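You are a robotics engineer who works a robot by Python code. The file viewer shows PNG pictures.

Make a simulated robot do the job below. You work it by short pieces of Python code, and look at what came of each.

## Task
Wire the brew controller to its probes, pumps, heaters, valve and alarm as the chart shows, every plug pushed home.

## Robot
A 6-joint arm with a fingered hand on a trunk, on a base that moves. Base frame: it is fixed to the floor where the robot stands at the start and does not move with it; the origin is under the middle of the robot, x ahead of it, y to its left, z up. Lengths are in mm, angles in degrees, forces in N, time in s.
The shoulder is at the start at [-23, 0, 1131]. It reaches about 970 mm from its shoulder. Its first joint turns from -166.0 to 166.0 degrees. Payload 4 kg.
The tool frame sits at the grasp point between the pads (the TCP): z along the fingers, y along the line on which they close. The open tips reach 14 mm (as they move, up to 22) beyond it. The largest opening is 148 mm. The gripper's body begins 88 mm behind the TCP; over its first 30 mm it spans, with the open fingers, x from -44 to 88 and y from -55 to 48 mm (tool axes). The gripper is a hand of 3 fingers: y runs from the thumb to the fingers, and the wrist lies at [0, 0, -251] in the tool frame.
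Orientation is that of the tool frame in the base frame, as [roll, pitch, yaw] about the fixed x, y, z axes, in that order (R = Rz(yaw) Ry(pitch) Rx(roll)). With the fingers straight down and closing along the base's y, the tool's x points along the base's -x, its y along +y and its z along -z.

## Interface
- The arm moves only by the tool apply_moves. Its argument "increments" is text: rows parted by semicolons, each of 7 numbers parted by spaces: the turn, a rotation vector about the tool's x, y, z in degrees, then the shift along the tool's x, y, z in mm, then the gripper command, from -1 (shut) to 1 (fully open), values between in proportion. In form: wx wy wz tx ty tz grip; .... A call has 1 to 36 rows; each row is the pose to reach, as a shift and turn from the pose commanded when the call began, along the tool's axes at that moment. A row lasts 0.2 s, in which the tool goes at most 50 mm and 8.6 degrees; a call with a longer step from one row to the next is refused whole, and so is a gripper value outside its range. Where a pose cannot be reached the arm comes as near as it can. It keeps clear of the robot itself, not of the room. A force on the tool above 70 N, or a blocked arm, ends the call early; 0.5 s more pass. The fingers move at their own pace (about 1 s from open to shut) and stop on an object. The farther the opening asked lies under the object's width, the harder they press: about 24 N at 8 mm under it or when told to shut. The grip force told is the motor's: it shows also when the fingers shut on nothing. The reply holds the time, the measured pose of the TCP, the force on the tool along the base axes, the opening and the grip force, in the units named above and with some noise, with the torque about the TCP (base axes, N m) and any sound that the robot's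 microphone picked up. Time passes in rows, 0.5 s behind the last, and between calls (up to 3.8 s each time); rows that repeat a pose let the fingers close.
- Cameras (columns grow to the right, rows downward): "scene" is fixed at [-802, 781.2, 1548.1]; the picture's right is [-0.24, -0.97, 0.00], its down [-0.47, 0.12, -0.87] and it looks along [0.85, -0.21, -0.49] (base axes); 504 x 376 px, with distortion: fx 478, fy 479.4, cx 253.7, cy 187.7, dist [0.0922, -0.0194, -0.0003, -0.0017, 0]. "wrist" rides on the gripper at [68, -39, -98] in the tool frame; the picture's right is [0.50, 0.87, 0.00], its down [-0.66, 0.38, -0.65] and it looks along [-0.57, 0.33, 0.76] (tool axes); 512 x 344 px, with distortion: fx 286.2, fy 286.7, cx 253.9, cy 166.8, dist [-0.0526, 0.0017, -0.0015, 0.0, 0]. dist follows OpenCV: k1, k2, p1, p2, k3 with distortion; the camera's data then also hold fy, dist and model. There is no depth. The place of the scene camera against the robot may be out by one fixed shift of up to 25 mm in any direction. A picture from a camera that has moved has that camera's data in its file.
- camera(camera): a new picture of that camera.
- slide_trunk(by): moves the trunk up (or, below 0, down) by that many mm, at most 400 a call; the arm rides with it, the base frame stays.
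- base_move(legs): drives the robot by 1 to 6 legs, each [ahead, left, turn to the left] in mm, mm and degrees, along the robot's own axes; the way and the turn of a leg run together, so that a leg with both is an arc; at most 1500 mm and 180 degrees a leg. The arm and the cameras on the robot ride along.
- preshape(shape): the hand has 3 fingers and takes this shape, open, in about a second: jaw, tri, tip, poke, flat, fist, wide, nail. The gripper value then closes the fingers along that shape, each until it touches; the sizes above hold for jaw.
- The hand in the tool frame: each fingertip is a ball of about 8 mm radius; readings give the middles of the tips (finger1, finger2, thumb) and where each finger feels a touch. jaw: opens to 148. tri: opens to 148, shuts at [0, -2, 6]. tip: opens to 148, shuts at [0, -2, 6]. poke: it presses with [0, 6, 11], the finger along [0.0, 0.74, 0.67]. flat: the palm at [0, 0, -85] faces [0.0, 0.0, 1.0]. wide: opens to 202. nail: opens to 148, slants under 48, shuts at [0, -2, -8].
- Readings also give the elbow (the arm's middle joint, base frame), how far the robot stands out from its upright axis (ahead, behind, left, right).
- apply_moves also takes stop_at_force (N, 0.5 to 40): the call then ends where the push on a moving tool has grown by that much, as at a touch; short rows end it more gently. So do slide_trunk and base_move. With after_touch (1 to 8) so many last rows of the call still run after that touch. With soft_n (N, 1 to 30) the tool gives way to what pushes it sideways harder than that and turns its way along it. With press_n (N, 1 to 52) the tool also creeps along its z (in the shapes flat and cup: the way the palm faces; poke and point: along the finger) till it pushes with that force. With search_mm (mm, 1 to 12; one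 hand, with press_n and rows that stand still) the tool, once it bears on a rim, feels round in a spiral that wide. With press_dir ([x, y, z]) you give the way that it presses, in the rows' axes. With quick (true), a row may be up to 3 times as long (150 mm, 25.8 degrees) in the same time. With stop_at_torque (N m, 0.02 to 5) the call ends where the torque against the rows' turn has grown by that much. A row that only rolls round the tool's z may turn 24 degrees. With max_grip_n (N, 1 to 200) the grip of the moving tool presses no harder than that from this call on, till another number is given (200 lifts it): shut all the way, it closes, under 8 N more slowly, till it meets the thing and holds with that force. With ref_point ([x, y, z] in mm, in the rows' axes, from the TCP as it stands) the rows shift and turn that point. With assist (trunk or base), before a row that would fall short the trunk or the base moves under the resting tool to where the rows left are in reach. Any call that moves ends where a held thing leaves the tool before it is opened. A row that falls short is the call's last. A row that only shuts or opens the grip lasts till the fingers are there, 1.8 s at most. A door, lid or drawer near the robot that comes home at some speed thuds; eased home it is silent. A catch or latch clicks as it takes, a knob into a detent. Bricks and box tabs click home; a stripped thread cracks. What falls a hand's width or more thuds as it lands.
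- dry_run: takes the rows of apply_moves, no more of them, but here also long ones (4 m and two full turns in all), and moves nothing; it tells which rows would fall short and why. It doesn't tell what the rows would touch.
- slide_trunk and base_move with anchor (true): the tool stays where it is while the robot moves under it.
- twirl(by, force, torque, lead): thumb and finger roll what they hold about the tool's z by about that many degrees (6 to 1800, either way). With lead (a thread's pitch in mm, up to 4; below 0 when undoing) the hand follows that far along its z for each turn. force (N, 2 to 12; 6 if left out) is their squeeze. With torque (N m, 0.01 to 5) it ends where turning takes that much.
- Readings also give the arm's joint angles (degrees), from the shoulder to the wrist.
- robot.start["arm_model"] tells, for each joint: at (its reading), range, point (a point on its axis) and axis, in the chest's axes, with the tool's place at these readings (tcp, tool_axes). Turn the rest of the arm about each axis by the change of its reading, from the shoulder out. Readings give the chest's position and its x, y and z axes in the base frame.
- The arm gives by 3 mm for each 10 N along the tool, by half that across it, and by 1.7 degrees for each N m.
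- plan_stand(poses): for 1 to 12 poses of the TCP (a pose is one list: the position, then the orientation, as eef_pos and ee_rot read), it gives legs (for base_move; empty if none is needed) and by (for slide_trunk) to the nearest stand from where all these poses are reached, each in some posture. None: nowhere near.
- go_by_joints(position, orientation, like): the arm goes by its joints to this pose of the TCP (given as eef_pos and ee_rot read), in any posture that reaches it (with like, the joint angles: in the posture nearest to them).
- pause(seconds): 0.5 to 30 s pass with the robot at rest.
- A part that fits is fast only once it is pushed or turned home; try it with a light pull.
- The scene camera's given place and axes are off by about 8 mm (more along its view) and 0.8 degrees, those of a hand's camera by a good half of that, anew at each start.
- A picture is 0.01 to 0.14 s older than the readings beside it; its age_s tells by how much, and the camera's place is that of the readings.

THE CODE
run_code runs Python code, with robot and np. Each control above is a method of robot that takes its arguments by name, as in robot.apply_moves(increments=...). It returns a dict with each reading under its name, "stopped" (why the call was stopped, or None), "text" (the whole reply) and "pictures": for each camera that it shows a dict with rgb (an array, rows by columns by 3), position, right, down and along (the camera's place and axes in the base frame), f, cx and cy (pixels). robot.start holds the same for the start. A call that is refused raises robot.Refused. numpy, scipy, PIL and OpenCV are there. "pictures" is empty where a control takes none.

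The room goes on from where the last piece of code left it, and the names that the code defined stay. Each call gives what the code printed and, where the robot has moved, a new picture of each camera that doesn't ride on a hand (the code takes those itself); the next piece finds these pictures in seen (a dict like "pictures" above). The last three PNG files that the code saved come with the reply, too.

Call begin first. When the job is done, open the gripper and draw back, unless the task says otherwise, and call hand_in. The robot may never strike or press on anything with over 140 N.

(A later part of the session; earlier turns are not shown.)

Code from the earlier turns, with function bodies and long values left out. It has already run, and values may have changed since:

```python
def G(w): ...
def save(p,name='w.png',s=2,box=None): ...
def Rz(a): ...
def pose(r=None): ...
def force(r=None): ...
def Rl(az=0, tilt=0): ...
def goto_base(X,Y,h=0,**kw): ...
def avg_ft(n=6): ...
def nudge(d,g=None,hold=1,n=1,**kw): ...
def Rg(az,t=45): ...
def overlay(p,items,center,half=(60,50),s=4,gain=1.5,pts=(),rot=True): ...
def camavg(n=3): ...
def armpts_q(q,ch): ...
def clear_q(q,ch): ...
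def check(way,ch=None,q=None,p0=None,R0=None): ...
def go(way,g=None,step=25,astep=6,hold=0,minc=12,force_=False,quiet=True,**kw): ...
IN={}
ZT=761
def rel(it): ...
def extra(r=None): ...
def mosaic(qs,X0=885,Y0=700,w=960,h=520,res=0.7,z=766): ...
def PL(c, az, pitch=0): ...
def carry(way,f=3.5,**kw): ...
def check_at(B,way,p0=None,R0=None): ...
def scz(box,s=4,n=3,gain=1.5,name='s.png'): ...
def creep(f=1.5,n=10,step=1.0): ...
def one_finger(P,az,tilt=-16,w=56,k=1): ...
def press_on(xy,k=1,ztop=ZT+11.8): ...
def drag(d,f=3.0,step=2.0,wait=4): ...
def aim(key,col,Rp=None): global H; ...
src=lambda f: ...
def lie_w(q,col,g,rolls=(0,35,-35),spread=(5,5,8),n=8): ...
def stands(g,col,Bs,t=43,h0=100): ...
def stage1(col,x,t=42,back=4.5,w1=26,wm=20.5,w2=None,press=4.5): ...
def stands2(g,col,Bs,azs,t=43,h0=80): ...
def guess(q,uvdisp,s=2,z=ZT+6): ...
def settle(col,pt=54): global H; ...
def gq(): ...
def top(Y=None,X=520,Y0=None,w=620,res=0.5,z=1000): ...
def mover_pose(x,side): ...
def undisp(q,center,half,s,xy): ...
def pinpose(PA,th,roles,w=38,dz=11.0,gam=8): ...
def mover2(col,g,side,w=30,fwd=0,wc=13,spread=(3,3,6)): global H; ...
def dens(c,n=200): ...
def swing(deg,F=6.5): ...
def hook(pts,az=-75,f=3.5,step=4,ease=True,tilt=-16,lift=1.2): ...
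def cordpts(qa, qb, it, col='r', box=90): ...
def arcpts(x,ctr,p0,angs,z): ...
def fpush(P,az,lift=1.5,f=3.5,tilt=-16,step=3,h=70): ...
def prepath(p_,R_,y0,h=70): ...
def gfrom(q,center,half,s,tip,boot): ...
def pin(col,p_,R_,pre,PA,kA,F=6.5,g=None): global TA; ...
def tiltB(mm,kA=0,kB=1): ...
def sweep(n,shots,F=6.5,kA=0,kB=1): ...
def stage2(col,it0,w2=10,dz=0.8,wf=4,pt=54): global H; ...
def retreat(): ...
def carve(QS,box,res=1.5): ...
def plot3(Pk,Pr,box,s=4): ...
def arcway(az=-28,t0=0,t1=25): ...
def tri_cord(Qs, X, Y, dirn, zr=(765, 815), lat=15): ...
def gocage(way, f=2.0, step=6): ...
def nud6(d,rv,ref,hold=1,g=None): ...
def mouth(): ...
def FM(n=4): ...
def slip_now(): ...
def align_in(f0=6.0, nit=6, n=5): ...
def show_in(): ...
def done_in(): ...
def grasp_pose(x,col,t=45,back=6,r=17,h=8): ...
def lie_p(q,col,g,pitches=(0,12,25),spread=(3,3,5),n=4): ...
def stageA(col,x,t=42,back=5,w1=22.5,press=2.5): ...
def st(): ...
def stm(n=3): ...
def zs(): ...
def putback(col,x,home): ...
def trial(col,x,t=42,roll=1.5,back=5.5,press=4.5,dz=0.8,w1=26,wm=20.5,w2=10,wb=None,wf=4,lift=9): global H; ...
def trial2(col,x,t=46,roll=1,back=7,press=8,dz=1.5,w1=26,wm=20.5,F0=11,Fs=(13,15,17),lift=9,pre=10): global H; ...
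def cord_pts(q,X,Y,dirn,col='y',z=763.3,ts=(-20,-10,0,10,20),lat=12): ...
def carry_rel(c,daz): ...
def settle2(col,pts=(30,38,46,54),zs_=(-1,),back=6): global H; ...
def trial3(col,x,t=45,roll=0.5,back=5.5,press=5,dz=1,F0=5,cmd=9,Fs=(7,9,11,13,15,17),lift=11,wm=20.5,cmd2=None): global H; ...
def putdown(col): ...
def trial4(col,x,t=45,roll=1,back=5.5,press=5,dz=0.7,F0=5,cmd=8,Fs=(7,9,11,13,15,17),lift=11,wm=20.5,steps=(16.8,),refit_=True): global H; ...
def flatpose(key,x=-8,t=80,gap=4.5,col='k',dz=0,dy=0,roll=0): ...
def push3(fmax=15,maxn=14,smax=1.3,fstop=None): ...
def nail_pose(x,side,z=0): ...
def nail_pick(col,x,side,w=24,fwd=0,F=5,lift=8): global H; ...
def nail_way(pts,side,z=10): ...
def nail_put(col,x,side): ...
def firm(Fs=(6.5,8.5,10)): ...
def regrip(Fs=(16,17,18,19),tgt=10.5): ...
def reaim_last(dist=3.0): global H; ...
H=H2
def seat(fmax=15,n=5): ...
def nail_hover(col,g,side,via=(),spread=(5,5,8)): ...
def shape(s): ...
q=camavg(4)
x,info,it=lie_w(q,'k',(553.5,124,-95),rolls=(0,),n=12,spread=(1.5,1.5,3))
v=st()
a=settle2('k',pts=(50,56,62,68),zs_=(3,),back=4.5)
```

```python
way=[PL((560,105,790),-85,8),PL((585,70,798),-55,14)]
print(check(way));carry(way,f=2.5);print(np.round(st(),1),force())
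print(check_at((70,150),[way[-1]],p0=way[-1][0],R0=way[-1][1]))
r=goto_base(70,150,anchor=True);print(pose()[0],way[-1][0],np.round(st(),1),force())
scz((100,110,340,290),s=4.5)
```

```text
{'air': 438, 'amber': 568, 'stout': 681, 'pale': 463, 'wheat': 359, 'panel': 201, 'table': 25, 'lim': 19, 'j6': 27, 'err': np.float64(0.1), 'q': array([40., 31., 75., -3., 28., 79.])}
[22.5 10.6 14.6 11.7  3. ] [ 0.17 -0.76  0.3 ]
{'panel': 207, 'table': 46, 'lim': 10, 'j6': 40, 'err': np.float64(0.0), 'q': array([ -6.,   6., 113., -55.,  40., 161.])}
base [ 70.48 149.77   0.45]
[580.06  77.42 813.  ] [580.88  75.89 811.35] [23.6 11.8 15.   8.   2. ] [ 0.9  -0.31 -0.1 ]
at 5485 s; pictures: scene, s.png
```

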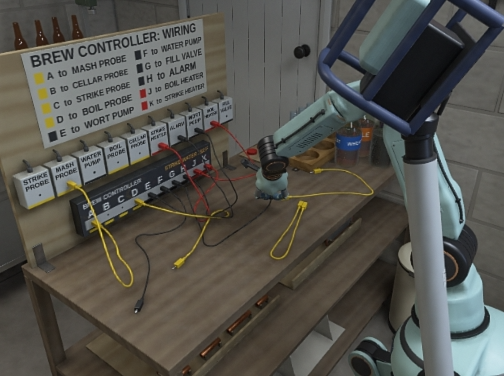

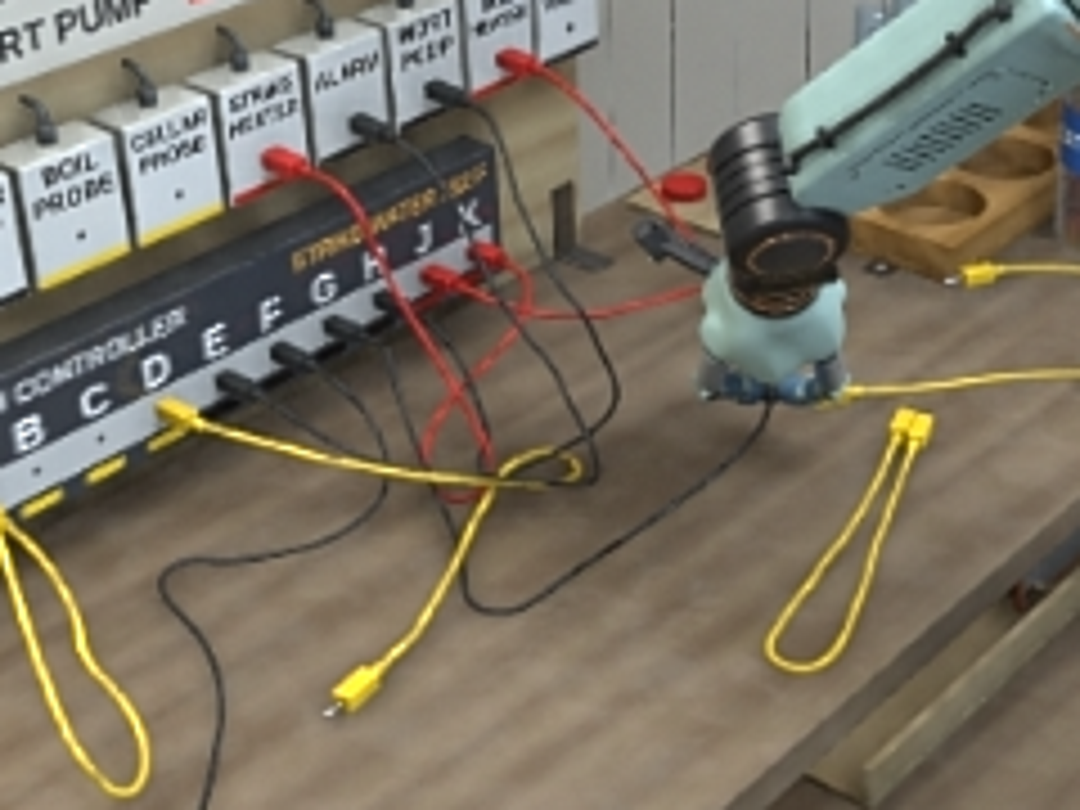

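```python
a=settle2('k',pts=(50,56),zs_=(3,),back=4.5)
way=[PL((610,0,800),-60,14),PL((630,-70,803),-62,14),PL((640,-120,808),-62,14)]
print(check(way));carry(way,f=2.0);print(np.round(st(),1),avg_ft(4)[0])
scz((100,110,340,290),s=4.5);save(a,'c.png',1)
```

```text
try 50 3 pitch 49.5 [ 1.8  0.  -0.6 -0.2 -0.5 -0.1] 1.0 0.08 34
  try 56 3 pitch 51.3 [ 2.5 -0.1  0.3  0.8 -4.7 -1.2] 1.0 0.06 33
pitch 51.3
  tips [array([-8.1,  1.5, 14.6]), array([-10.8, -11.2,   3.7]), array([-11.7,  12.4,   2.9])] touch [None, array([-10.6,  -6. ,   3.5]), array([-11.8,   6.3,   2.5])] F [ 0.9  -0.31 -0.1 ] w 15.0 8.0
{'air': 284, 'amber': 398, 'stout': 512, 'pale': 284, 'wheat': 183, 'panel': 143, 'table': 48, 'lim': 13, 'j6': 35, 'err': np.float64(0.0), 'q': array([ 16.,  17.,  94., -41.,  36., 136.])}
[23.  12.  14.8  8.1  2. ] [ 0.13 -0.06 -0.31]
at 5495 s; pictures: scene, s.png, c.png
```

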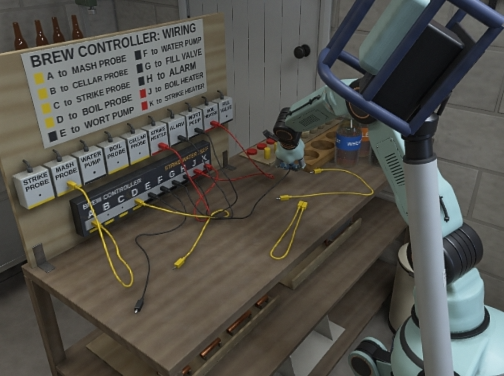

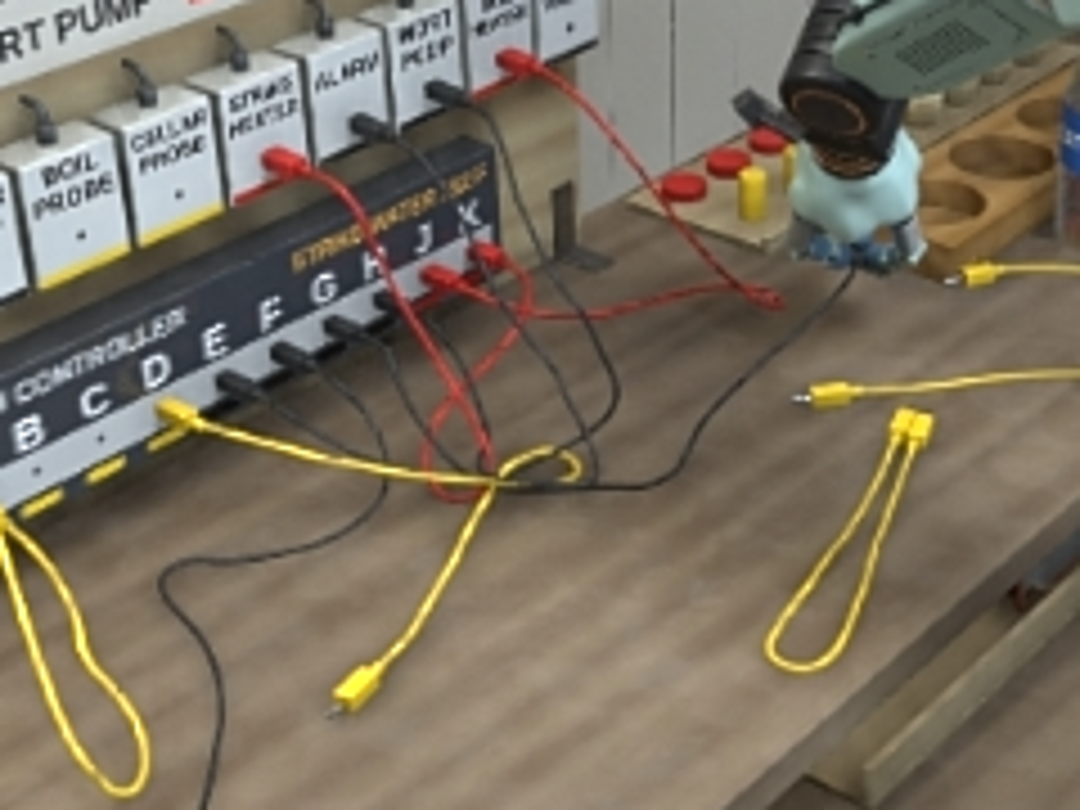

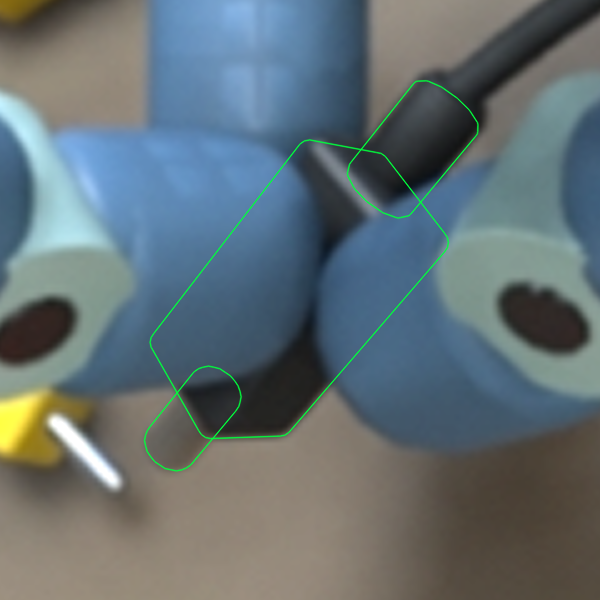

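```python
way=[PL((660,-105,860),-45,15),PL((700,-70,930),-20,12),PL((775,-42,970),0,2)]
print(check(way))
for w in way:
    carry([w],f=2.0,hold=1);print(np.round(st(),1),avg_ft(3)[0])
scz((140,90,340,250),s=5.5)
```

```text
{'air': 289, 'amber': 402, 'stout': 516, 'pale': 289, 'wheat': 188, 'panel': 80, 'table': 74, 'lim': 46, 'j6': 29, 'err': np.float64(0.0), 'q': array([24., 16., 75., 40., 35., 13.])}
[23.  12.  14.8  7.8  2. ] [ 0.15 -0.03 -0.05]
[23.7 12.5 14.8  7.8  2. ] [ 0.05 -0.   -0.26]
[23.3 12.4 15.1  7.8  2. ] [ 0.   -0.03 -0.24]
at 5511 s; pictures: scene, s.png
```

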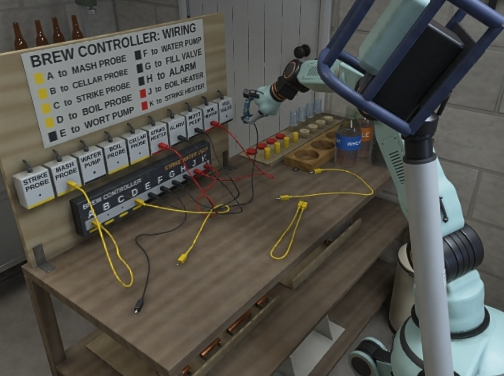

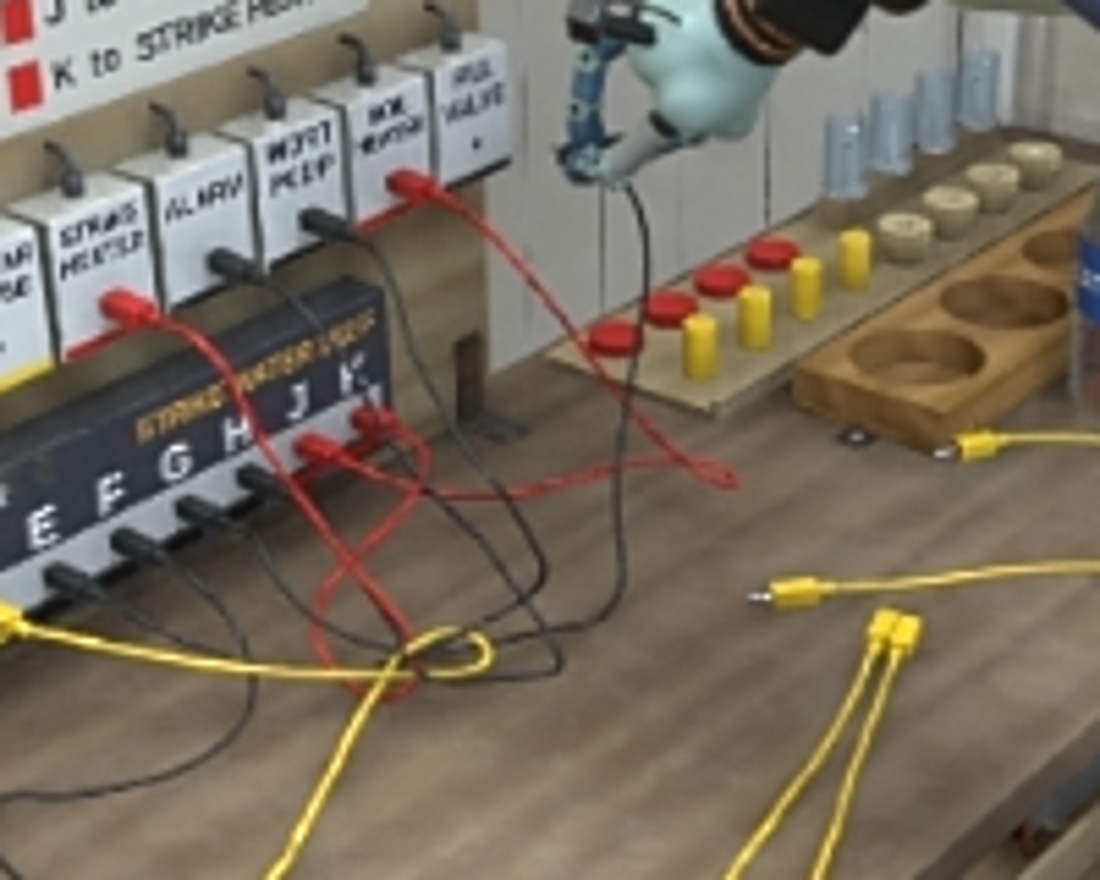

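```python
a=settle2('k',pts=(46,51,56),zs_=(3,),back=3.5)
F0_,T0_=avg_ft(8);T0k=T0_*0.8
b=aim('FILL VALVE','k');IN['T0']=T0k;IN['Hs']=H
save(a,'c.png',1);save(b,'d.png',1.3);print(np.round(st(),1))
```

```text
try 46 3 pitch 43.9 [ 0.7 -0.2 -1.3 -2.  -2.1 -0.2] 1.0 0.09 38
  try 51 3 pitch 45.0 [ 1.2 -0.3 -0.3 -1.  -6.  -0.8] 1.0 0.1 38
  try 56 3 pitch 45.4 [  1.3  -0.1   0.9  -0.6 -10.5  -1.1] 1.0 0.16 38
pitch 43.9
  tips [array([-7.3,  0. , 15. ]), array([-10.2, -10.9,   4.4]), array([-10.1,  11.8,   4.4])] touch [array([-3.9,  0.9,  5. ]), array([-9.7, -6.5,  3.7]), array([-10.1,   5.5,   3.8])] F [ 0.08 -0.07 -0.02] w 13.9 11.8
refit [ 0.5 -0.1  0.5  0.4 -1.  -0.7] 1.0 pitch 43.0
hole [-35.18 966.13] map [-37.36 965.18]
hole [-35.41 966.27] tip->hole [7.83 0.19 0.9 ]
hole [-35.9  966.04] tip->hole [ 6.57 -0.06 -0.73]
hole [-35.86 966.14] tip->hole [ 6.5  -0.02 -0.49]
[23.1 10.7 13.1 12.   3. ]
at 5521 s; pictures: scene, c.png, d.png
```

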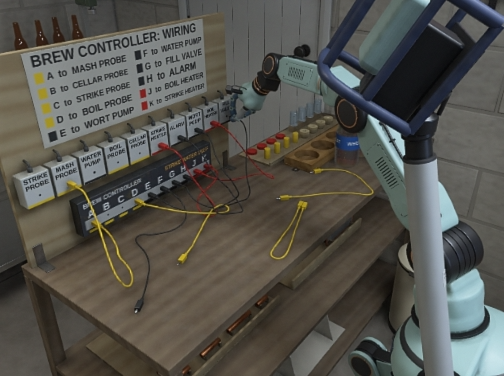

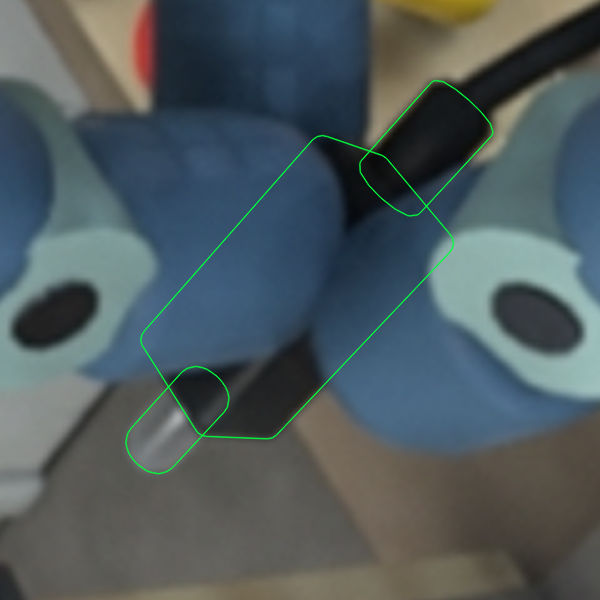

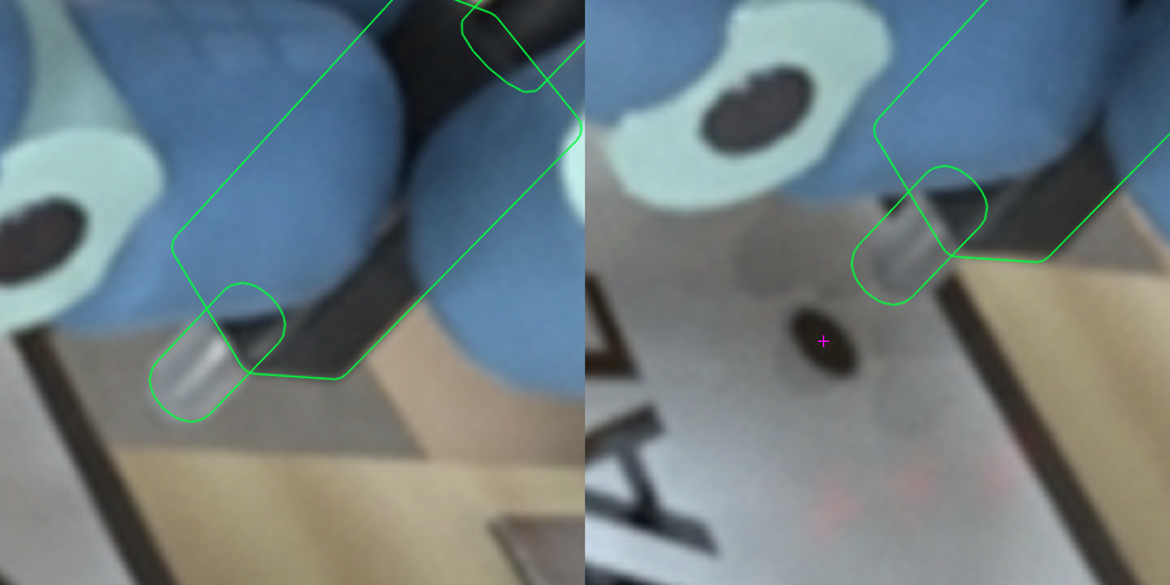

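```python
p,R=pose();print(check([(p+[16,0,0],R)]))
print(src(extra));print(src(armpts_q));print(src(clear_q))
c_=reaim_last()
a=creep(n=12);save(a,'c.png',1.2);print(np.round(st(),1))
```

```text
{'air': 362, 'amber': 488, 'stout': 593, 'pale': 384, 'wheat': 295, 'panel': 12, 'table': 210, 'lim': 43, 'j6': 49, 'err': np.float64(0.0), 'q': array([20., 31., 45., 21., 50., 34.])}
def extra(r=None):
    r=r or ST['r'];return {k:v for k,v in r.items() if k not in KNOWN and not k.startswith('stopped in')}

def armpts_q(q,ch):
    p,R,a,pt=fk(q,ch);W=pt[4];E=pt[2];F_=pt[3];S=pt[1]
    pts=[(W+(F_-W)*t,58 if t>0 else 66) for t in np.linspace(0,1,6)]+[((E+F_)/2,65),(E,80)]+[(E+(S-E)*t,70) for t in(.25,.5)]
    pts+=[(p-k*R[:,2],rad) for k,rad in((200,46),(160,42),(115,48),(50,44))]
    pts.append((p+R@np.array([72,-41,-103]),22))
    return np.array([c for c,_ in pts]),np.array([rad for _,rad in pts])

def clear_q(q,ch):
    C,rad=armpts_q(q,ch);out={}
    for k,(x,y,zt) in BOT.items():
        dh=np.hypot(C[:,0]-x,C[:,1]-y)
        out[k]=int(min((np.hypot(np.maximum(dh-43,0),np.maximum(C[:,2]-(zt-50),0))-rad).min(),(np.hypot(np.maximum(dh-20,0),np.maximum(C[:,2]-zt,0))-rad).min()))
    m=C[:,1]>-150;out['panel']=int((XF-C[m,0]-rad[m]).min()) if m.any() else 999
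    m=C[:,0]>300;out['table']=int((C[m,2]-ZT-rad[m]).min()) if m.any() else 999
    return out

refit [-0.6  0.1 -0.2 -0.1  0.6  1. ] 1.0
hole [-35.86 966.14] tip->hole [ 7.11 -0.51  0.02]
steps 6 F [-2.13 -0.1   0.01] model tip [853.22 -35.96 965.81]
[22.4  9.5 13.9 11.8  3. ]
at 5530 s; pictures: scene, c.png
```

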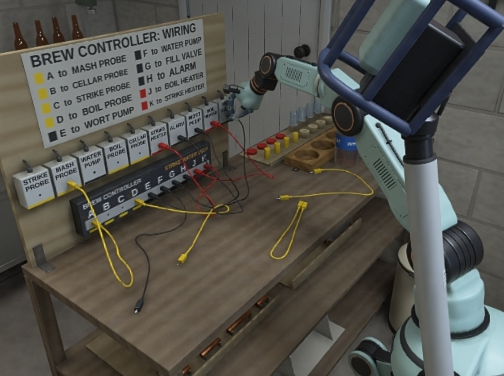

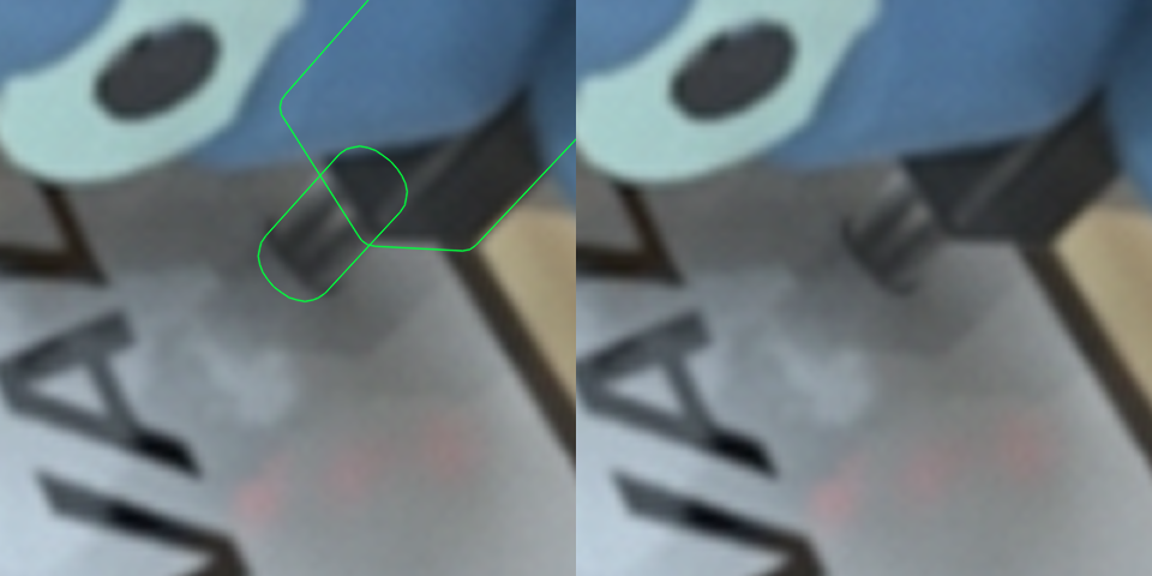

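```python
align_in(f0=5,nit=7,n=3)
print(push3(fmax=13,maxn=14,fstop=13));rel(IN['it2'])
save(show_in(),'c.png',1.1)
```

```text
al x 3.1 F[-1.7 -0.1 -0.1] M[ 3.  3. -4.] [0. 0. 0.]
 al x 3.0 F[-2.3 -0.   1.1] M[ -8.  22. -15.] [0. 0. 0.]
 al x 3.3 F[-3.3  0.2  1. ] M[  2. -29.  37.] [0. 0. 0.]
 al x 4.9 F[-4.6 -0.2  0.7] M[ -0.  -6. -28.] [ 0.  -1.5  1.5]
 al x 4.9 F[-2.5 -0.   0.4] M[ 29. -30.  12.] [ 0.  -1.5  0. ]
 al x 5.0 F[-3.8  0.2  0.7] M[1. 8. 5.] [ 0.  -1.5  0. ]
 F[-6.5  1.1  1.2] M[-22. -11.] gap 5.5 (1.00) slip 0.4 sep 22.4 D 9.3 grip 13.8/16.5 
 F[-7.6  0.2  0.9] M[-4. 34.] gap 4.5 (1.00) slip 0.8 sep 22.5 D 10.3 grip 14.4/17.0 
 F[-7.  -0.   1.2] M[11. 24.] gap 4.1 (1.00) slip 0.6 sep 23.3 D 10.5 grip 14.8/16.9 
 F[-8.5 -0.1  1.5] M[-3. 12.] gap 3.9 (0.95) slip 0.7 sep 23.2 D 10.3 grip 14.8/17.1 
 F[-10.2   0.1   1.4] M[ -9. -11.] gap 3.6 (1.00) slip 0.9 sep 23.2 D 10.0 grip 14.9/17.0 
 F[-12.1   0.3   0.8] M[-43. -23.] gap 3.2 (1.00) slip 1.1 sep 23.2 D 9.9 grip 16.0/17.2 
 F[-12.5  -0.1   1.4] M[-23. -12.] gap 3.1 (1.00) slip 1.3 sep 22.8 D 10.1 grip 15.5/16.9 
 F[-13.3   0.    0.8] M[-76. -12.] gap 2.5 (1.00) slip 1.0 sep 23.2 D 9.9 grip 15.0/17.0 
fstop
  tips [array([-9.3,  0.3, 12.5]), array([ -8. , -11.8,   2.9]), array([-9. , 11.4,  2.4])] touch [array([-5. , -0. ,  4.1]), array([-7.9, -7.4,  3.4]), array([-8.3,  6. ,  3.3])] F [-13.11  -0.12   0.99] w 15.0 17.0
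at 5565 s; pictures: scene, c.png
```

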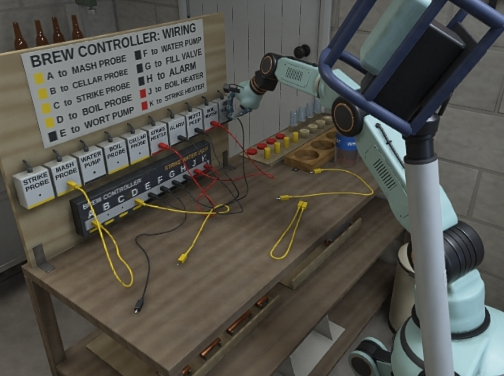

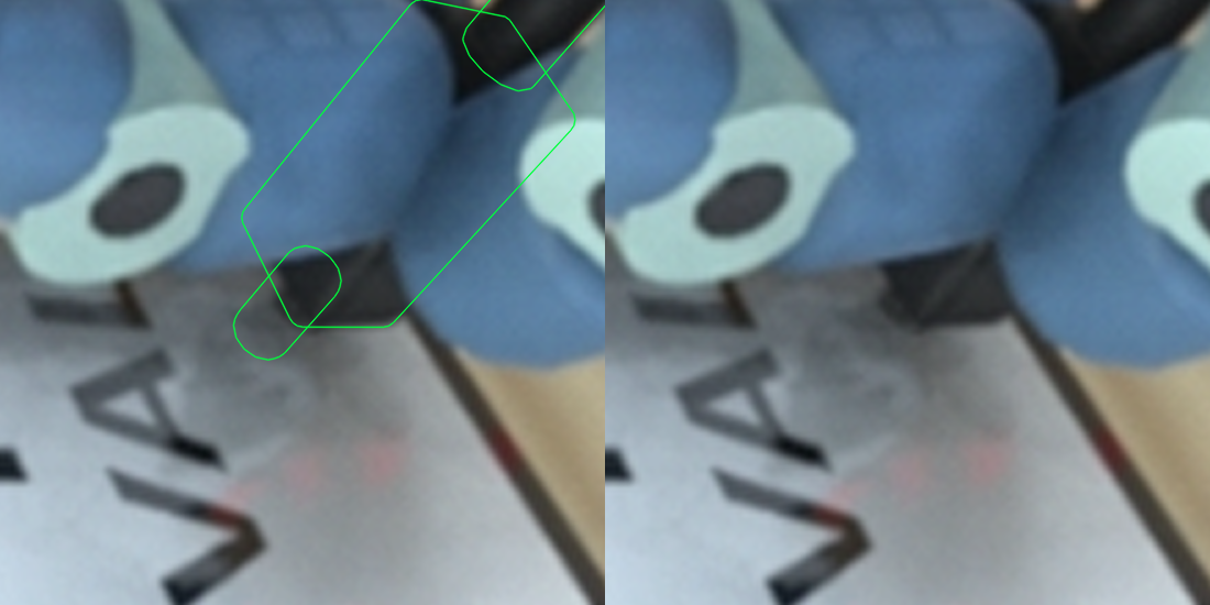

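```python
nud6([0,0,0.2],[0,-1.5,0],mouth());F_,M_=FM(3);print(F_,M_)
print(push3(fmax=15,maxn=10,fstop=16.5,smax=2.5));rel(IN['it2'])
save(show_in(),'c.png',1.1)
```

```text
[-13.03  -0.06   1.55] [ 16.76 -22.66  16.36]
 F[-13.6   0.6   1.3] M[-53.   8.] gap 3.2 (0.96) slip 1.0 sep 23.4 D 9.5 grip 15.4/17.5 
 F[-13.9   0.6   0.5] M[-71.  15.] gap 2.5 (0.96) slip 1.3 sep 23.4 D 9.5 grip 14.9/17.8 
 F[-9.6 -0.   0.7] M[-29.   7.] gap 0.3 (1.00) slip 1.4 sep 23.4 D 9.5 grip 15.2/16.8 
 F[-9.9 -0.3  0.2] M[-41.   7.] gap -0.2 (1.00) slip 1.4 sep 23.4 D 9.5 grip 15.2/17.4 
 F[-12.6   0.1   0.1] M[-67. -21.] gap -0.1 (0.91) slip 1.6 sep 23.4 D 9.5 grip 15.2/17.1 
 F[-13.    0.1   0.7] M[-49.  18.] gap -0.4 (1.00) slip 1.4 sep 23.4 D 9.5 grip 15.5/17.5 
 F[-15.   -1.   -0.5] M[-106.   41.] gap -0.8 (0.95) slip 1.2 sep 23.4 D 9.1 grip 15.5/16.7 
home
  tips [array([-9.2, -0.9, 12.8]), array([ -6.9, -11.3,   4.1]), array([-7.5, 12.2,  4. ])] touch [array([-4.4, -1.6,  5.4]), array([-7.9, -6.7,  4.9]), array([-7.9,  6.7,  3.2])] F [-15.13  -0.89  -0.23] w 15.5 16.7
at 5585 s; pictures: scene, c.png
```

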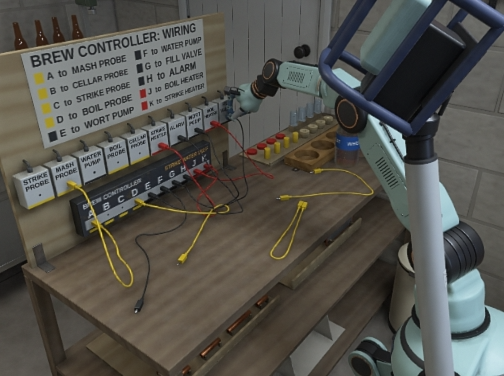

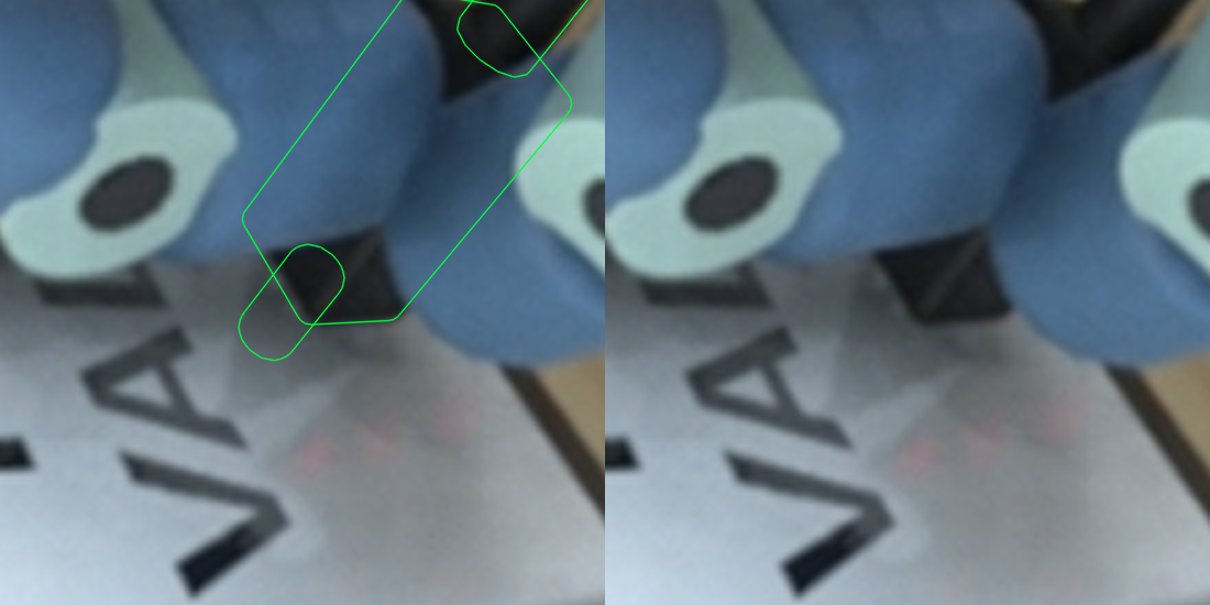

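```python
done_in(); nudge([0,0,0],hold=0,max_grip_n=200); print(force())
```

```text
opened [0.31 0.18 0.02] None
gap -0.8 [-36.94 964.82   0.86  -0.82  -4.06] hole [-36.24 966.27] 4.4 1.0 0.05 0.53
[0.36 0.15 0.22]
at 5593 s; pictures: scene, w.png
```

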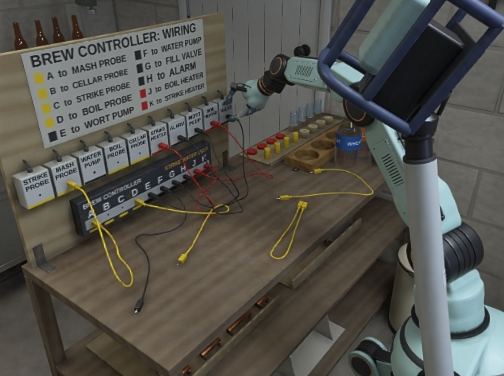

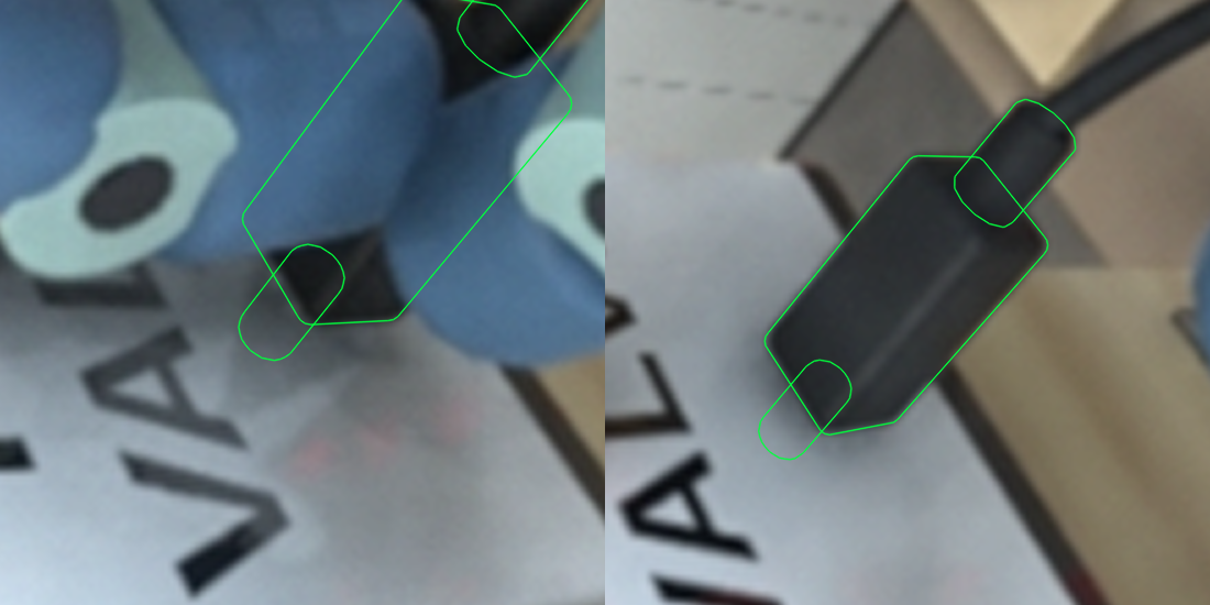

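```python
retreat()
go([((450,60,1010),Rg(0,10))],g=1,step=35)
qs=[]
for X,Y in [(410,180),(410,-110)]:
    go([((X,Y,1010),Rl(0,-3))],g=1,step=35,hold=3);qs.append(camavg(2))
save(mosaic(qs,X0=760,Y0=400,w=760,h=400,res=0.6),'o.png',1)
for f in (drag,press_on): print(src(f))
```

```text
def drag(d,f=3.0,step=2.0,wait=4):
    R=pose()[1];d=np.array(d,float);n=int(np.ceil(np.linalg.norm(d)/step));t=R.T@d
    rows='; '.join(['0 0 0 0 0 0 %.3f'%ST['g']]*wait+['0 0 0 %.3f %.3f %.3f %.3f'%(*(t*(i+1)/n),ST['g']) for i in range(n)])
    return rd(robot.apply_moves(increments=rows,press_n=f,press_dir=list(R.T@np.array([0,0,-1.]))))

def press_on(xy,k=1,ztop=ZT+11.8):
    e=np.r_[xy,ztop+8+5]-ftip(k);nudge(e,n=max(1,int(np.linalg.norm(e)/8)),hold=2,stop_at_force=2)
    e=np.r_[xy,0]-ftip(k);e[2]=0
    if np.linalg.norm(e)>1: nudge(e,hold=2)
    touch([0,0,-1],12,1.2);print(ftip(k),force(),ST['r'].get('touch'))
at 5605 s; pictures: scene, o.png
```

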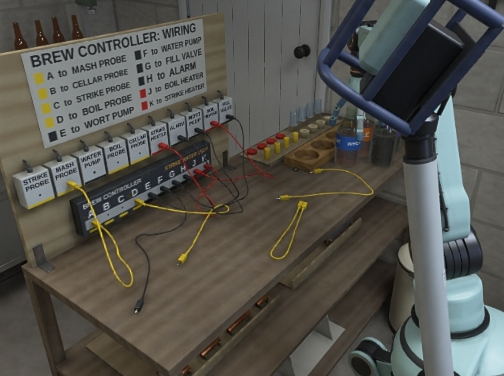

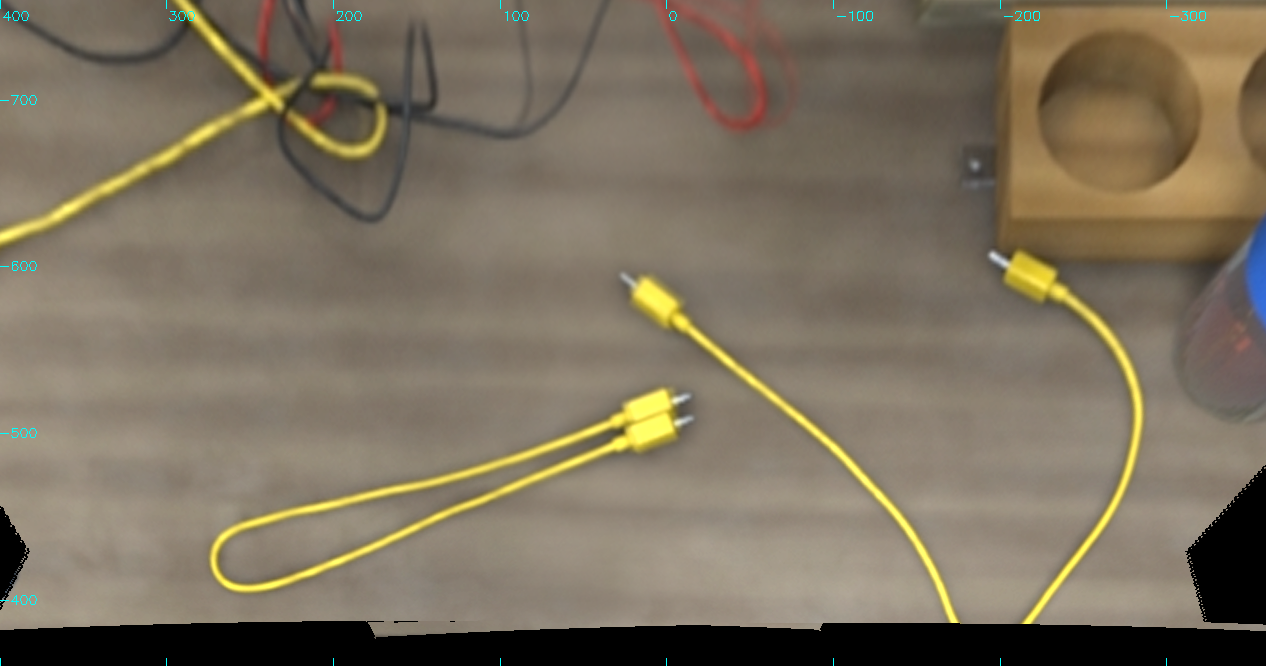

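```python
p1,R1=one_finger([502,8,ZT+11.8+8],0,-16)
go([(p1+[0,0,120],R1),(p1+[0,0,30],R1)],g=G(56),step=25,astep=8,hold=3)
q=camavg(3);xa,info,ita=lie_w(q,'y',(502,7,-72),rolls=(0,),n=6,spread=(1.5,1.5,3));xb,info,itb=lie_w(q,'y',(515.5,9,-72),rolls=(0,),n=6,spread=(1.5,1.5,3))
a=overlay(q,[ita,itb],ita[1],(100,90),3)
P=xa[:2] if abs(xa[0]-502)<4 and abs(xa[1]-7)<5 else np.array([502,8.])
press_on(P-Rz(-72)[:2,0]*2)
r=drag([-45,-8,0],f=2.5,step=2.0);print(r['stopped'],force())
nudge([0,0,45],n=4,hold=2);q=camavg(2)
save(np.hstack([a,overlay(q,[],np.r_[480,10,ZT],(150,135),2)]),'c.png',1)
```

```text
lie [501.5   9.8 -69.8  -1.4] 0.68 0.01 38
lie [514.9  11.4 -70.1   2.5] 0.49 0.01 18
[501.61  11.23 779.23] [-0.35  0.52  0.  ] [None, [-29.7, 18.2, 15.1], None]
None [0.38 0.34 1.6 ]
at 5619 s; pictures: scene, c.png
```

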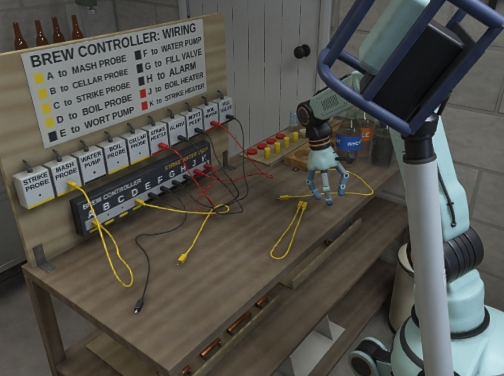

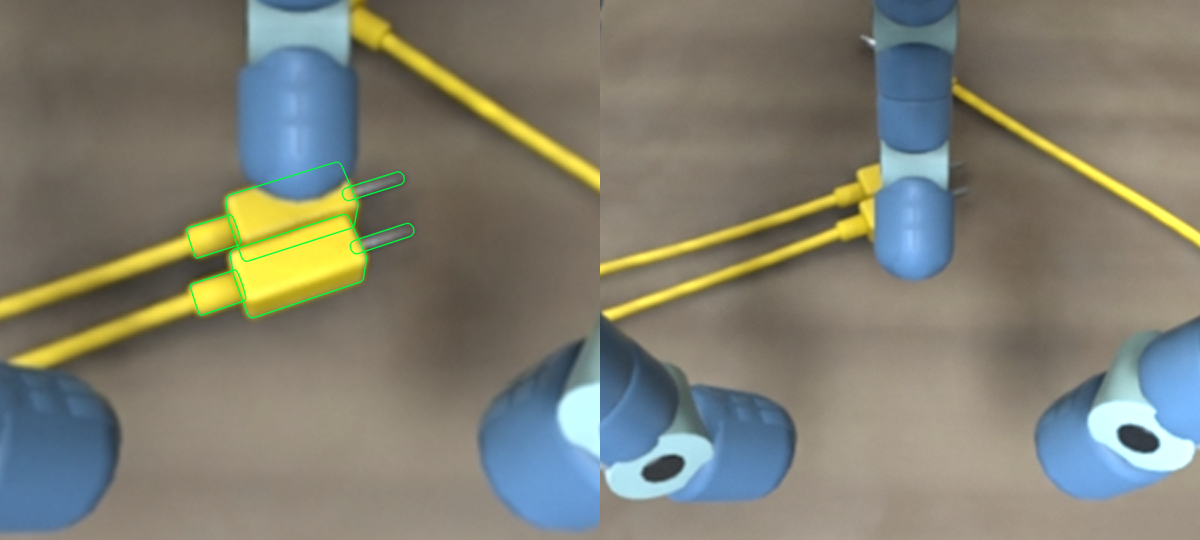

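```python
hook([(441,203),(470,212),(510,240),(535,275)],az=0,f=3.5,lift=2)
q=top(Y=170,X=430,w=620,res=0.5,z=1000)
```

```text
z 9.429111303338914 [ 0.08  0.47 -0.06]
None [535.   275.03 771.03] [ 1.23 -1.19  0.3 ]
at 5648 s; pictures: scene, o.png
```

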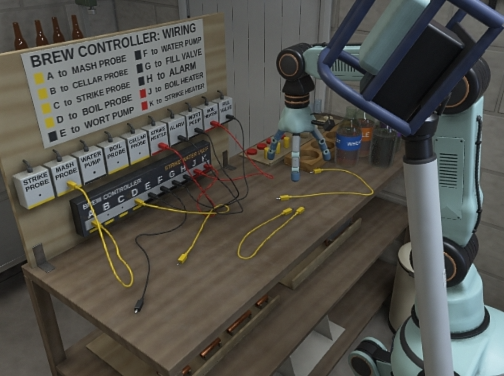

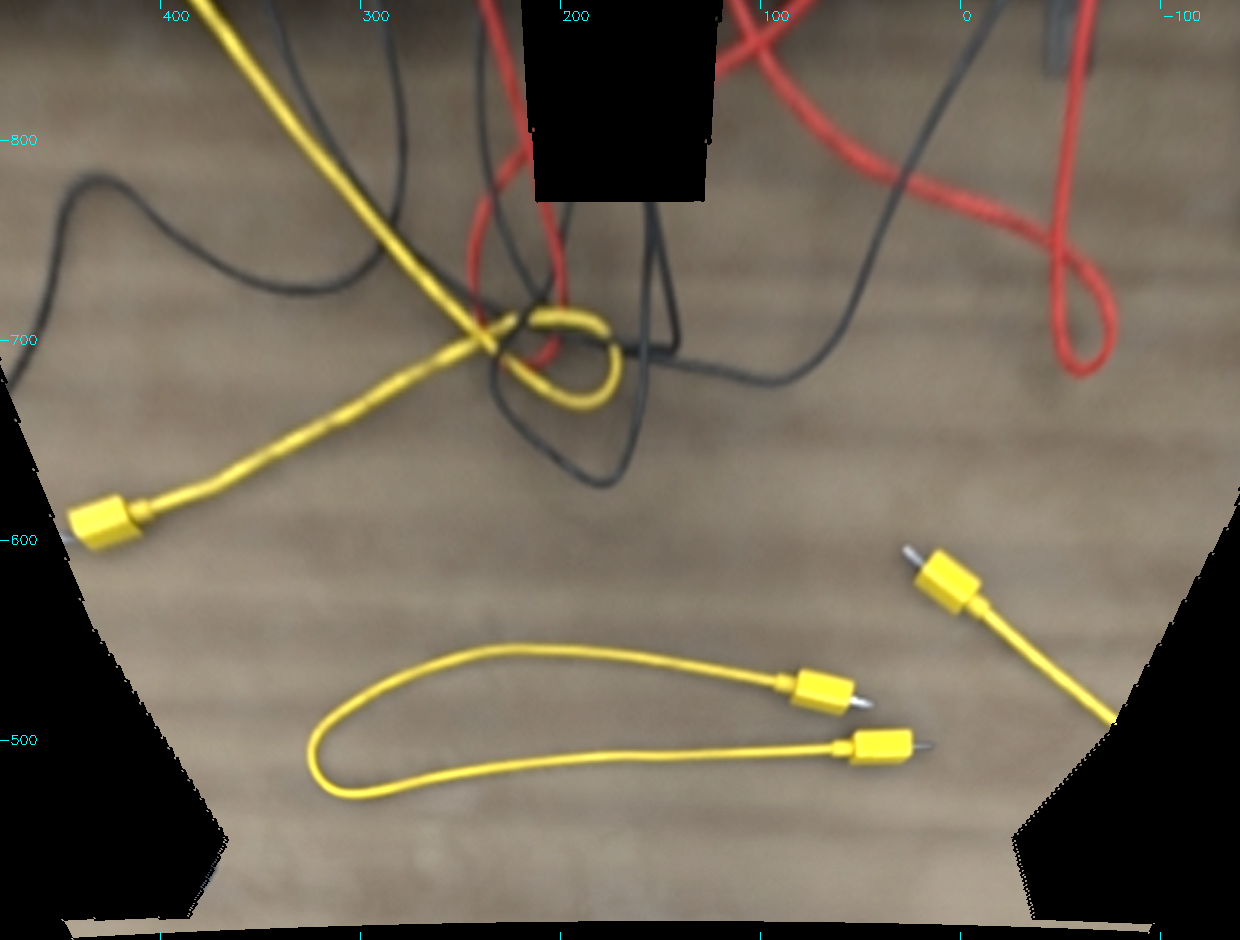

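```python
shape('nail')
g=(524,69,-101)
wayB=nail_way([(540,72,-90),(560,85,-72),(575,100,-55,8)],-1,z=12)
pg,R=nail_pose(g,-1)
print(check([((490,100,930),Rl(-40,0)),(pg+[0,0,120],R),(pg,R)]+wayB))
x,a=nail_hover('y',g,-1,via=[((490,100,930),Rl(-40,0))])
b=nail_pick('y',x,-1)
save(np.hstack([a,b]),'d.png',1)
if st()[4]>=2:
    r=go(wayB,step=8,astep=4,hold=2,stop_at_force=2.5);print(r['stopped'],force(),np.round(st(),1))
    xa,a=nail_put('y',(575,100,-55),-1);save(a,'c.png',1)
```

```text
{'air': 379, 'amber': 517, 'stout': 628, 'pale': 418, 'wheat': 316, 'panel': 206, 'table': 5, 'lim': 31, 'j6': 50, 'err': np.float64(0.2), 'q': array([  6.,  17.,  94.,   2.,  55., -42.])}
lie [ 524.3   70.2 -103.5    0.7] 1.0 0.07 68
  tips [array([-15.3,  14.8,   1. ]), array([18.3, 13.9,  0.1]), array([  1. , -16.5,   0.2])] touch [None, None, None] F [ 0.7  -0.41  0.3 ] w 23.4 0.1
  tips [array([-15.3,  14.7,   0.9]), array([18.3, 13.8, -0. ]), array([  1. , -16.7,   0.1])] touch [None, array([16.5, 13.5, -7.3]), array([  0.8, -16.7,  -8.6])] F [-0.19 -0.03  1.73] w 23.6 0.1
  tips [array([-11.9,  11.8,  -0.2]), array([13.3, 11.7,  1.3]), array([  1.2, -13.3,   0.1])] touch [array([-8.8,  7.6, -0.4]), array([11.8,  4.2, -4. ]), array([ 1.7, -7.7, -1.4])] F [-0.58  0.59  3.08] w 16.3 4.5
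None [27.5 22.7 15.9  3.3  3. ]
None [-0.04  0.22 -0.39] [27.5 22.7 15.3  3.1  3. ]
lie [577.   95.6 -72.1  -1.4] 1.0 0.05 67
at 5670 s; pictures: scene, d.png, c.png
```

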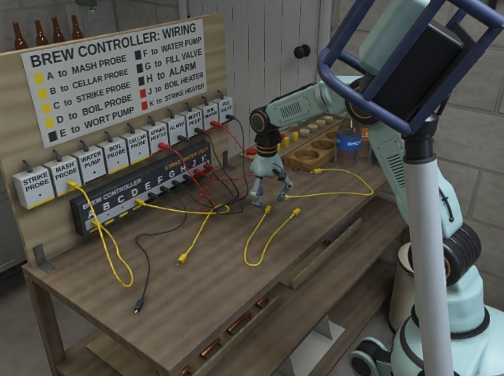

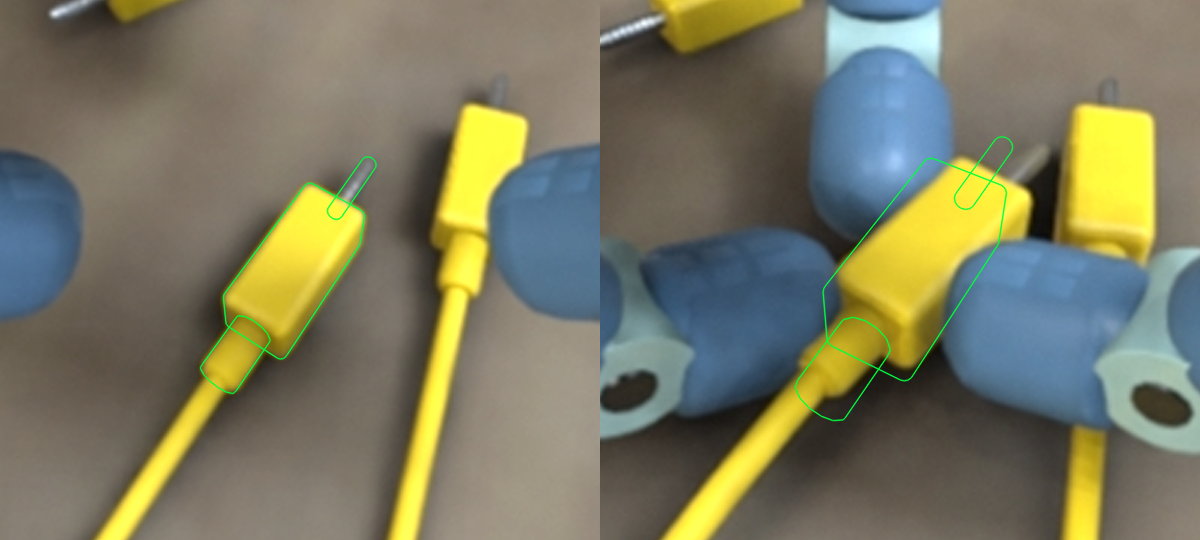

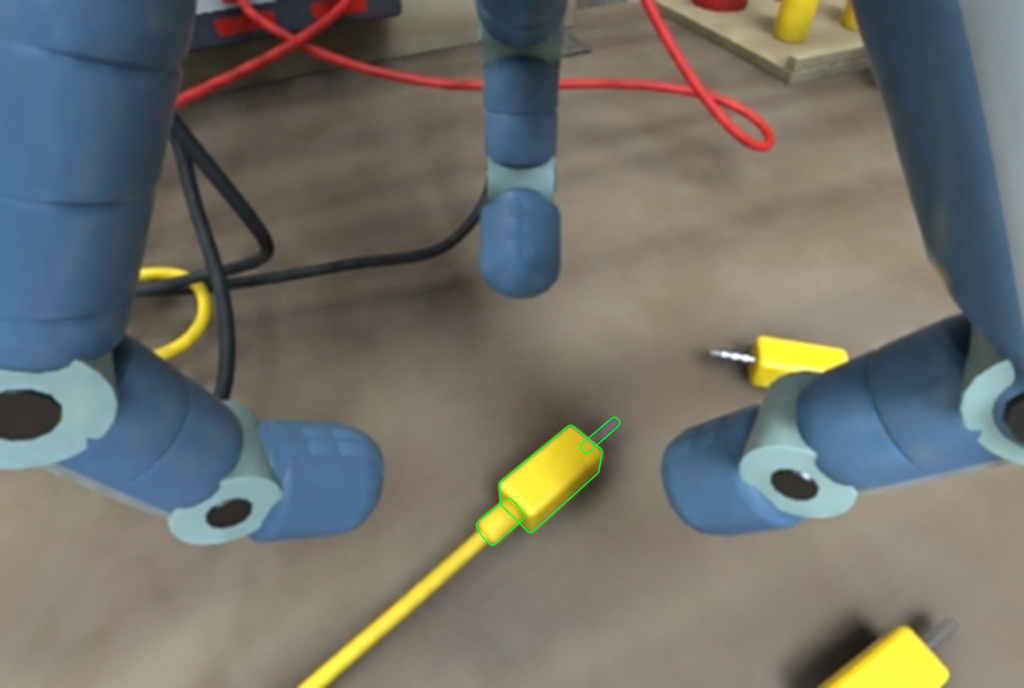

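```python
go([((520,110,900),Rl(-20,0)),((470,130,980),Rg(0,15))],g=1,step=30,astep=8);shape('tip')
stands(xa[:3],'y',[(30,240),(30,280),(30,320)],t=45,h0=80)
for B in [(30,240),(30,280)]:print(B,check_at(B,[((600,380,900),Rg(0,35)),((760,417,835),Rg(0,53)),((828,417,832),Rg(0,53))]))
```

```text
(30, 240) {'panel': 201, 'table': 10, 'lim': -7, 'j6': 50, 'err': np.float64(0.0), 'q': array([ -3.,  19., 102., -63.,  51., 180.])}
(30, 280) {'panel': 201, 'table': 10, 'lim': -5, 'j6': 47, 'err': np.float64(0.0), 'q': array([  2.,  19., 102., -63.,  47., 177.])}
(30, 320) {'panel': 201, 'table': 10, 'lim': -2, 'j6': 43, 'err': np.float64(0.0), 'q': array([  7.,  20., 101., -64.,  44., 175.])}
(30, 240) {'panel': 18, 'table': 57, 'lim': 26, 'j6': 17, 'err': np.float64(0.0), 'q': array([-17.,  37.,  65., -51.,  20., 116.])}
(30, 280) {'panel': 18, 'table': 57, 'lim': 25, 'j6': 13, 'err': np.float64(0.0), 'q': array([-13.,  35.,  68., -48.,  16., 112.])}
at 5675 s; pictures: scene
```

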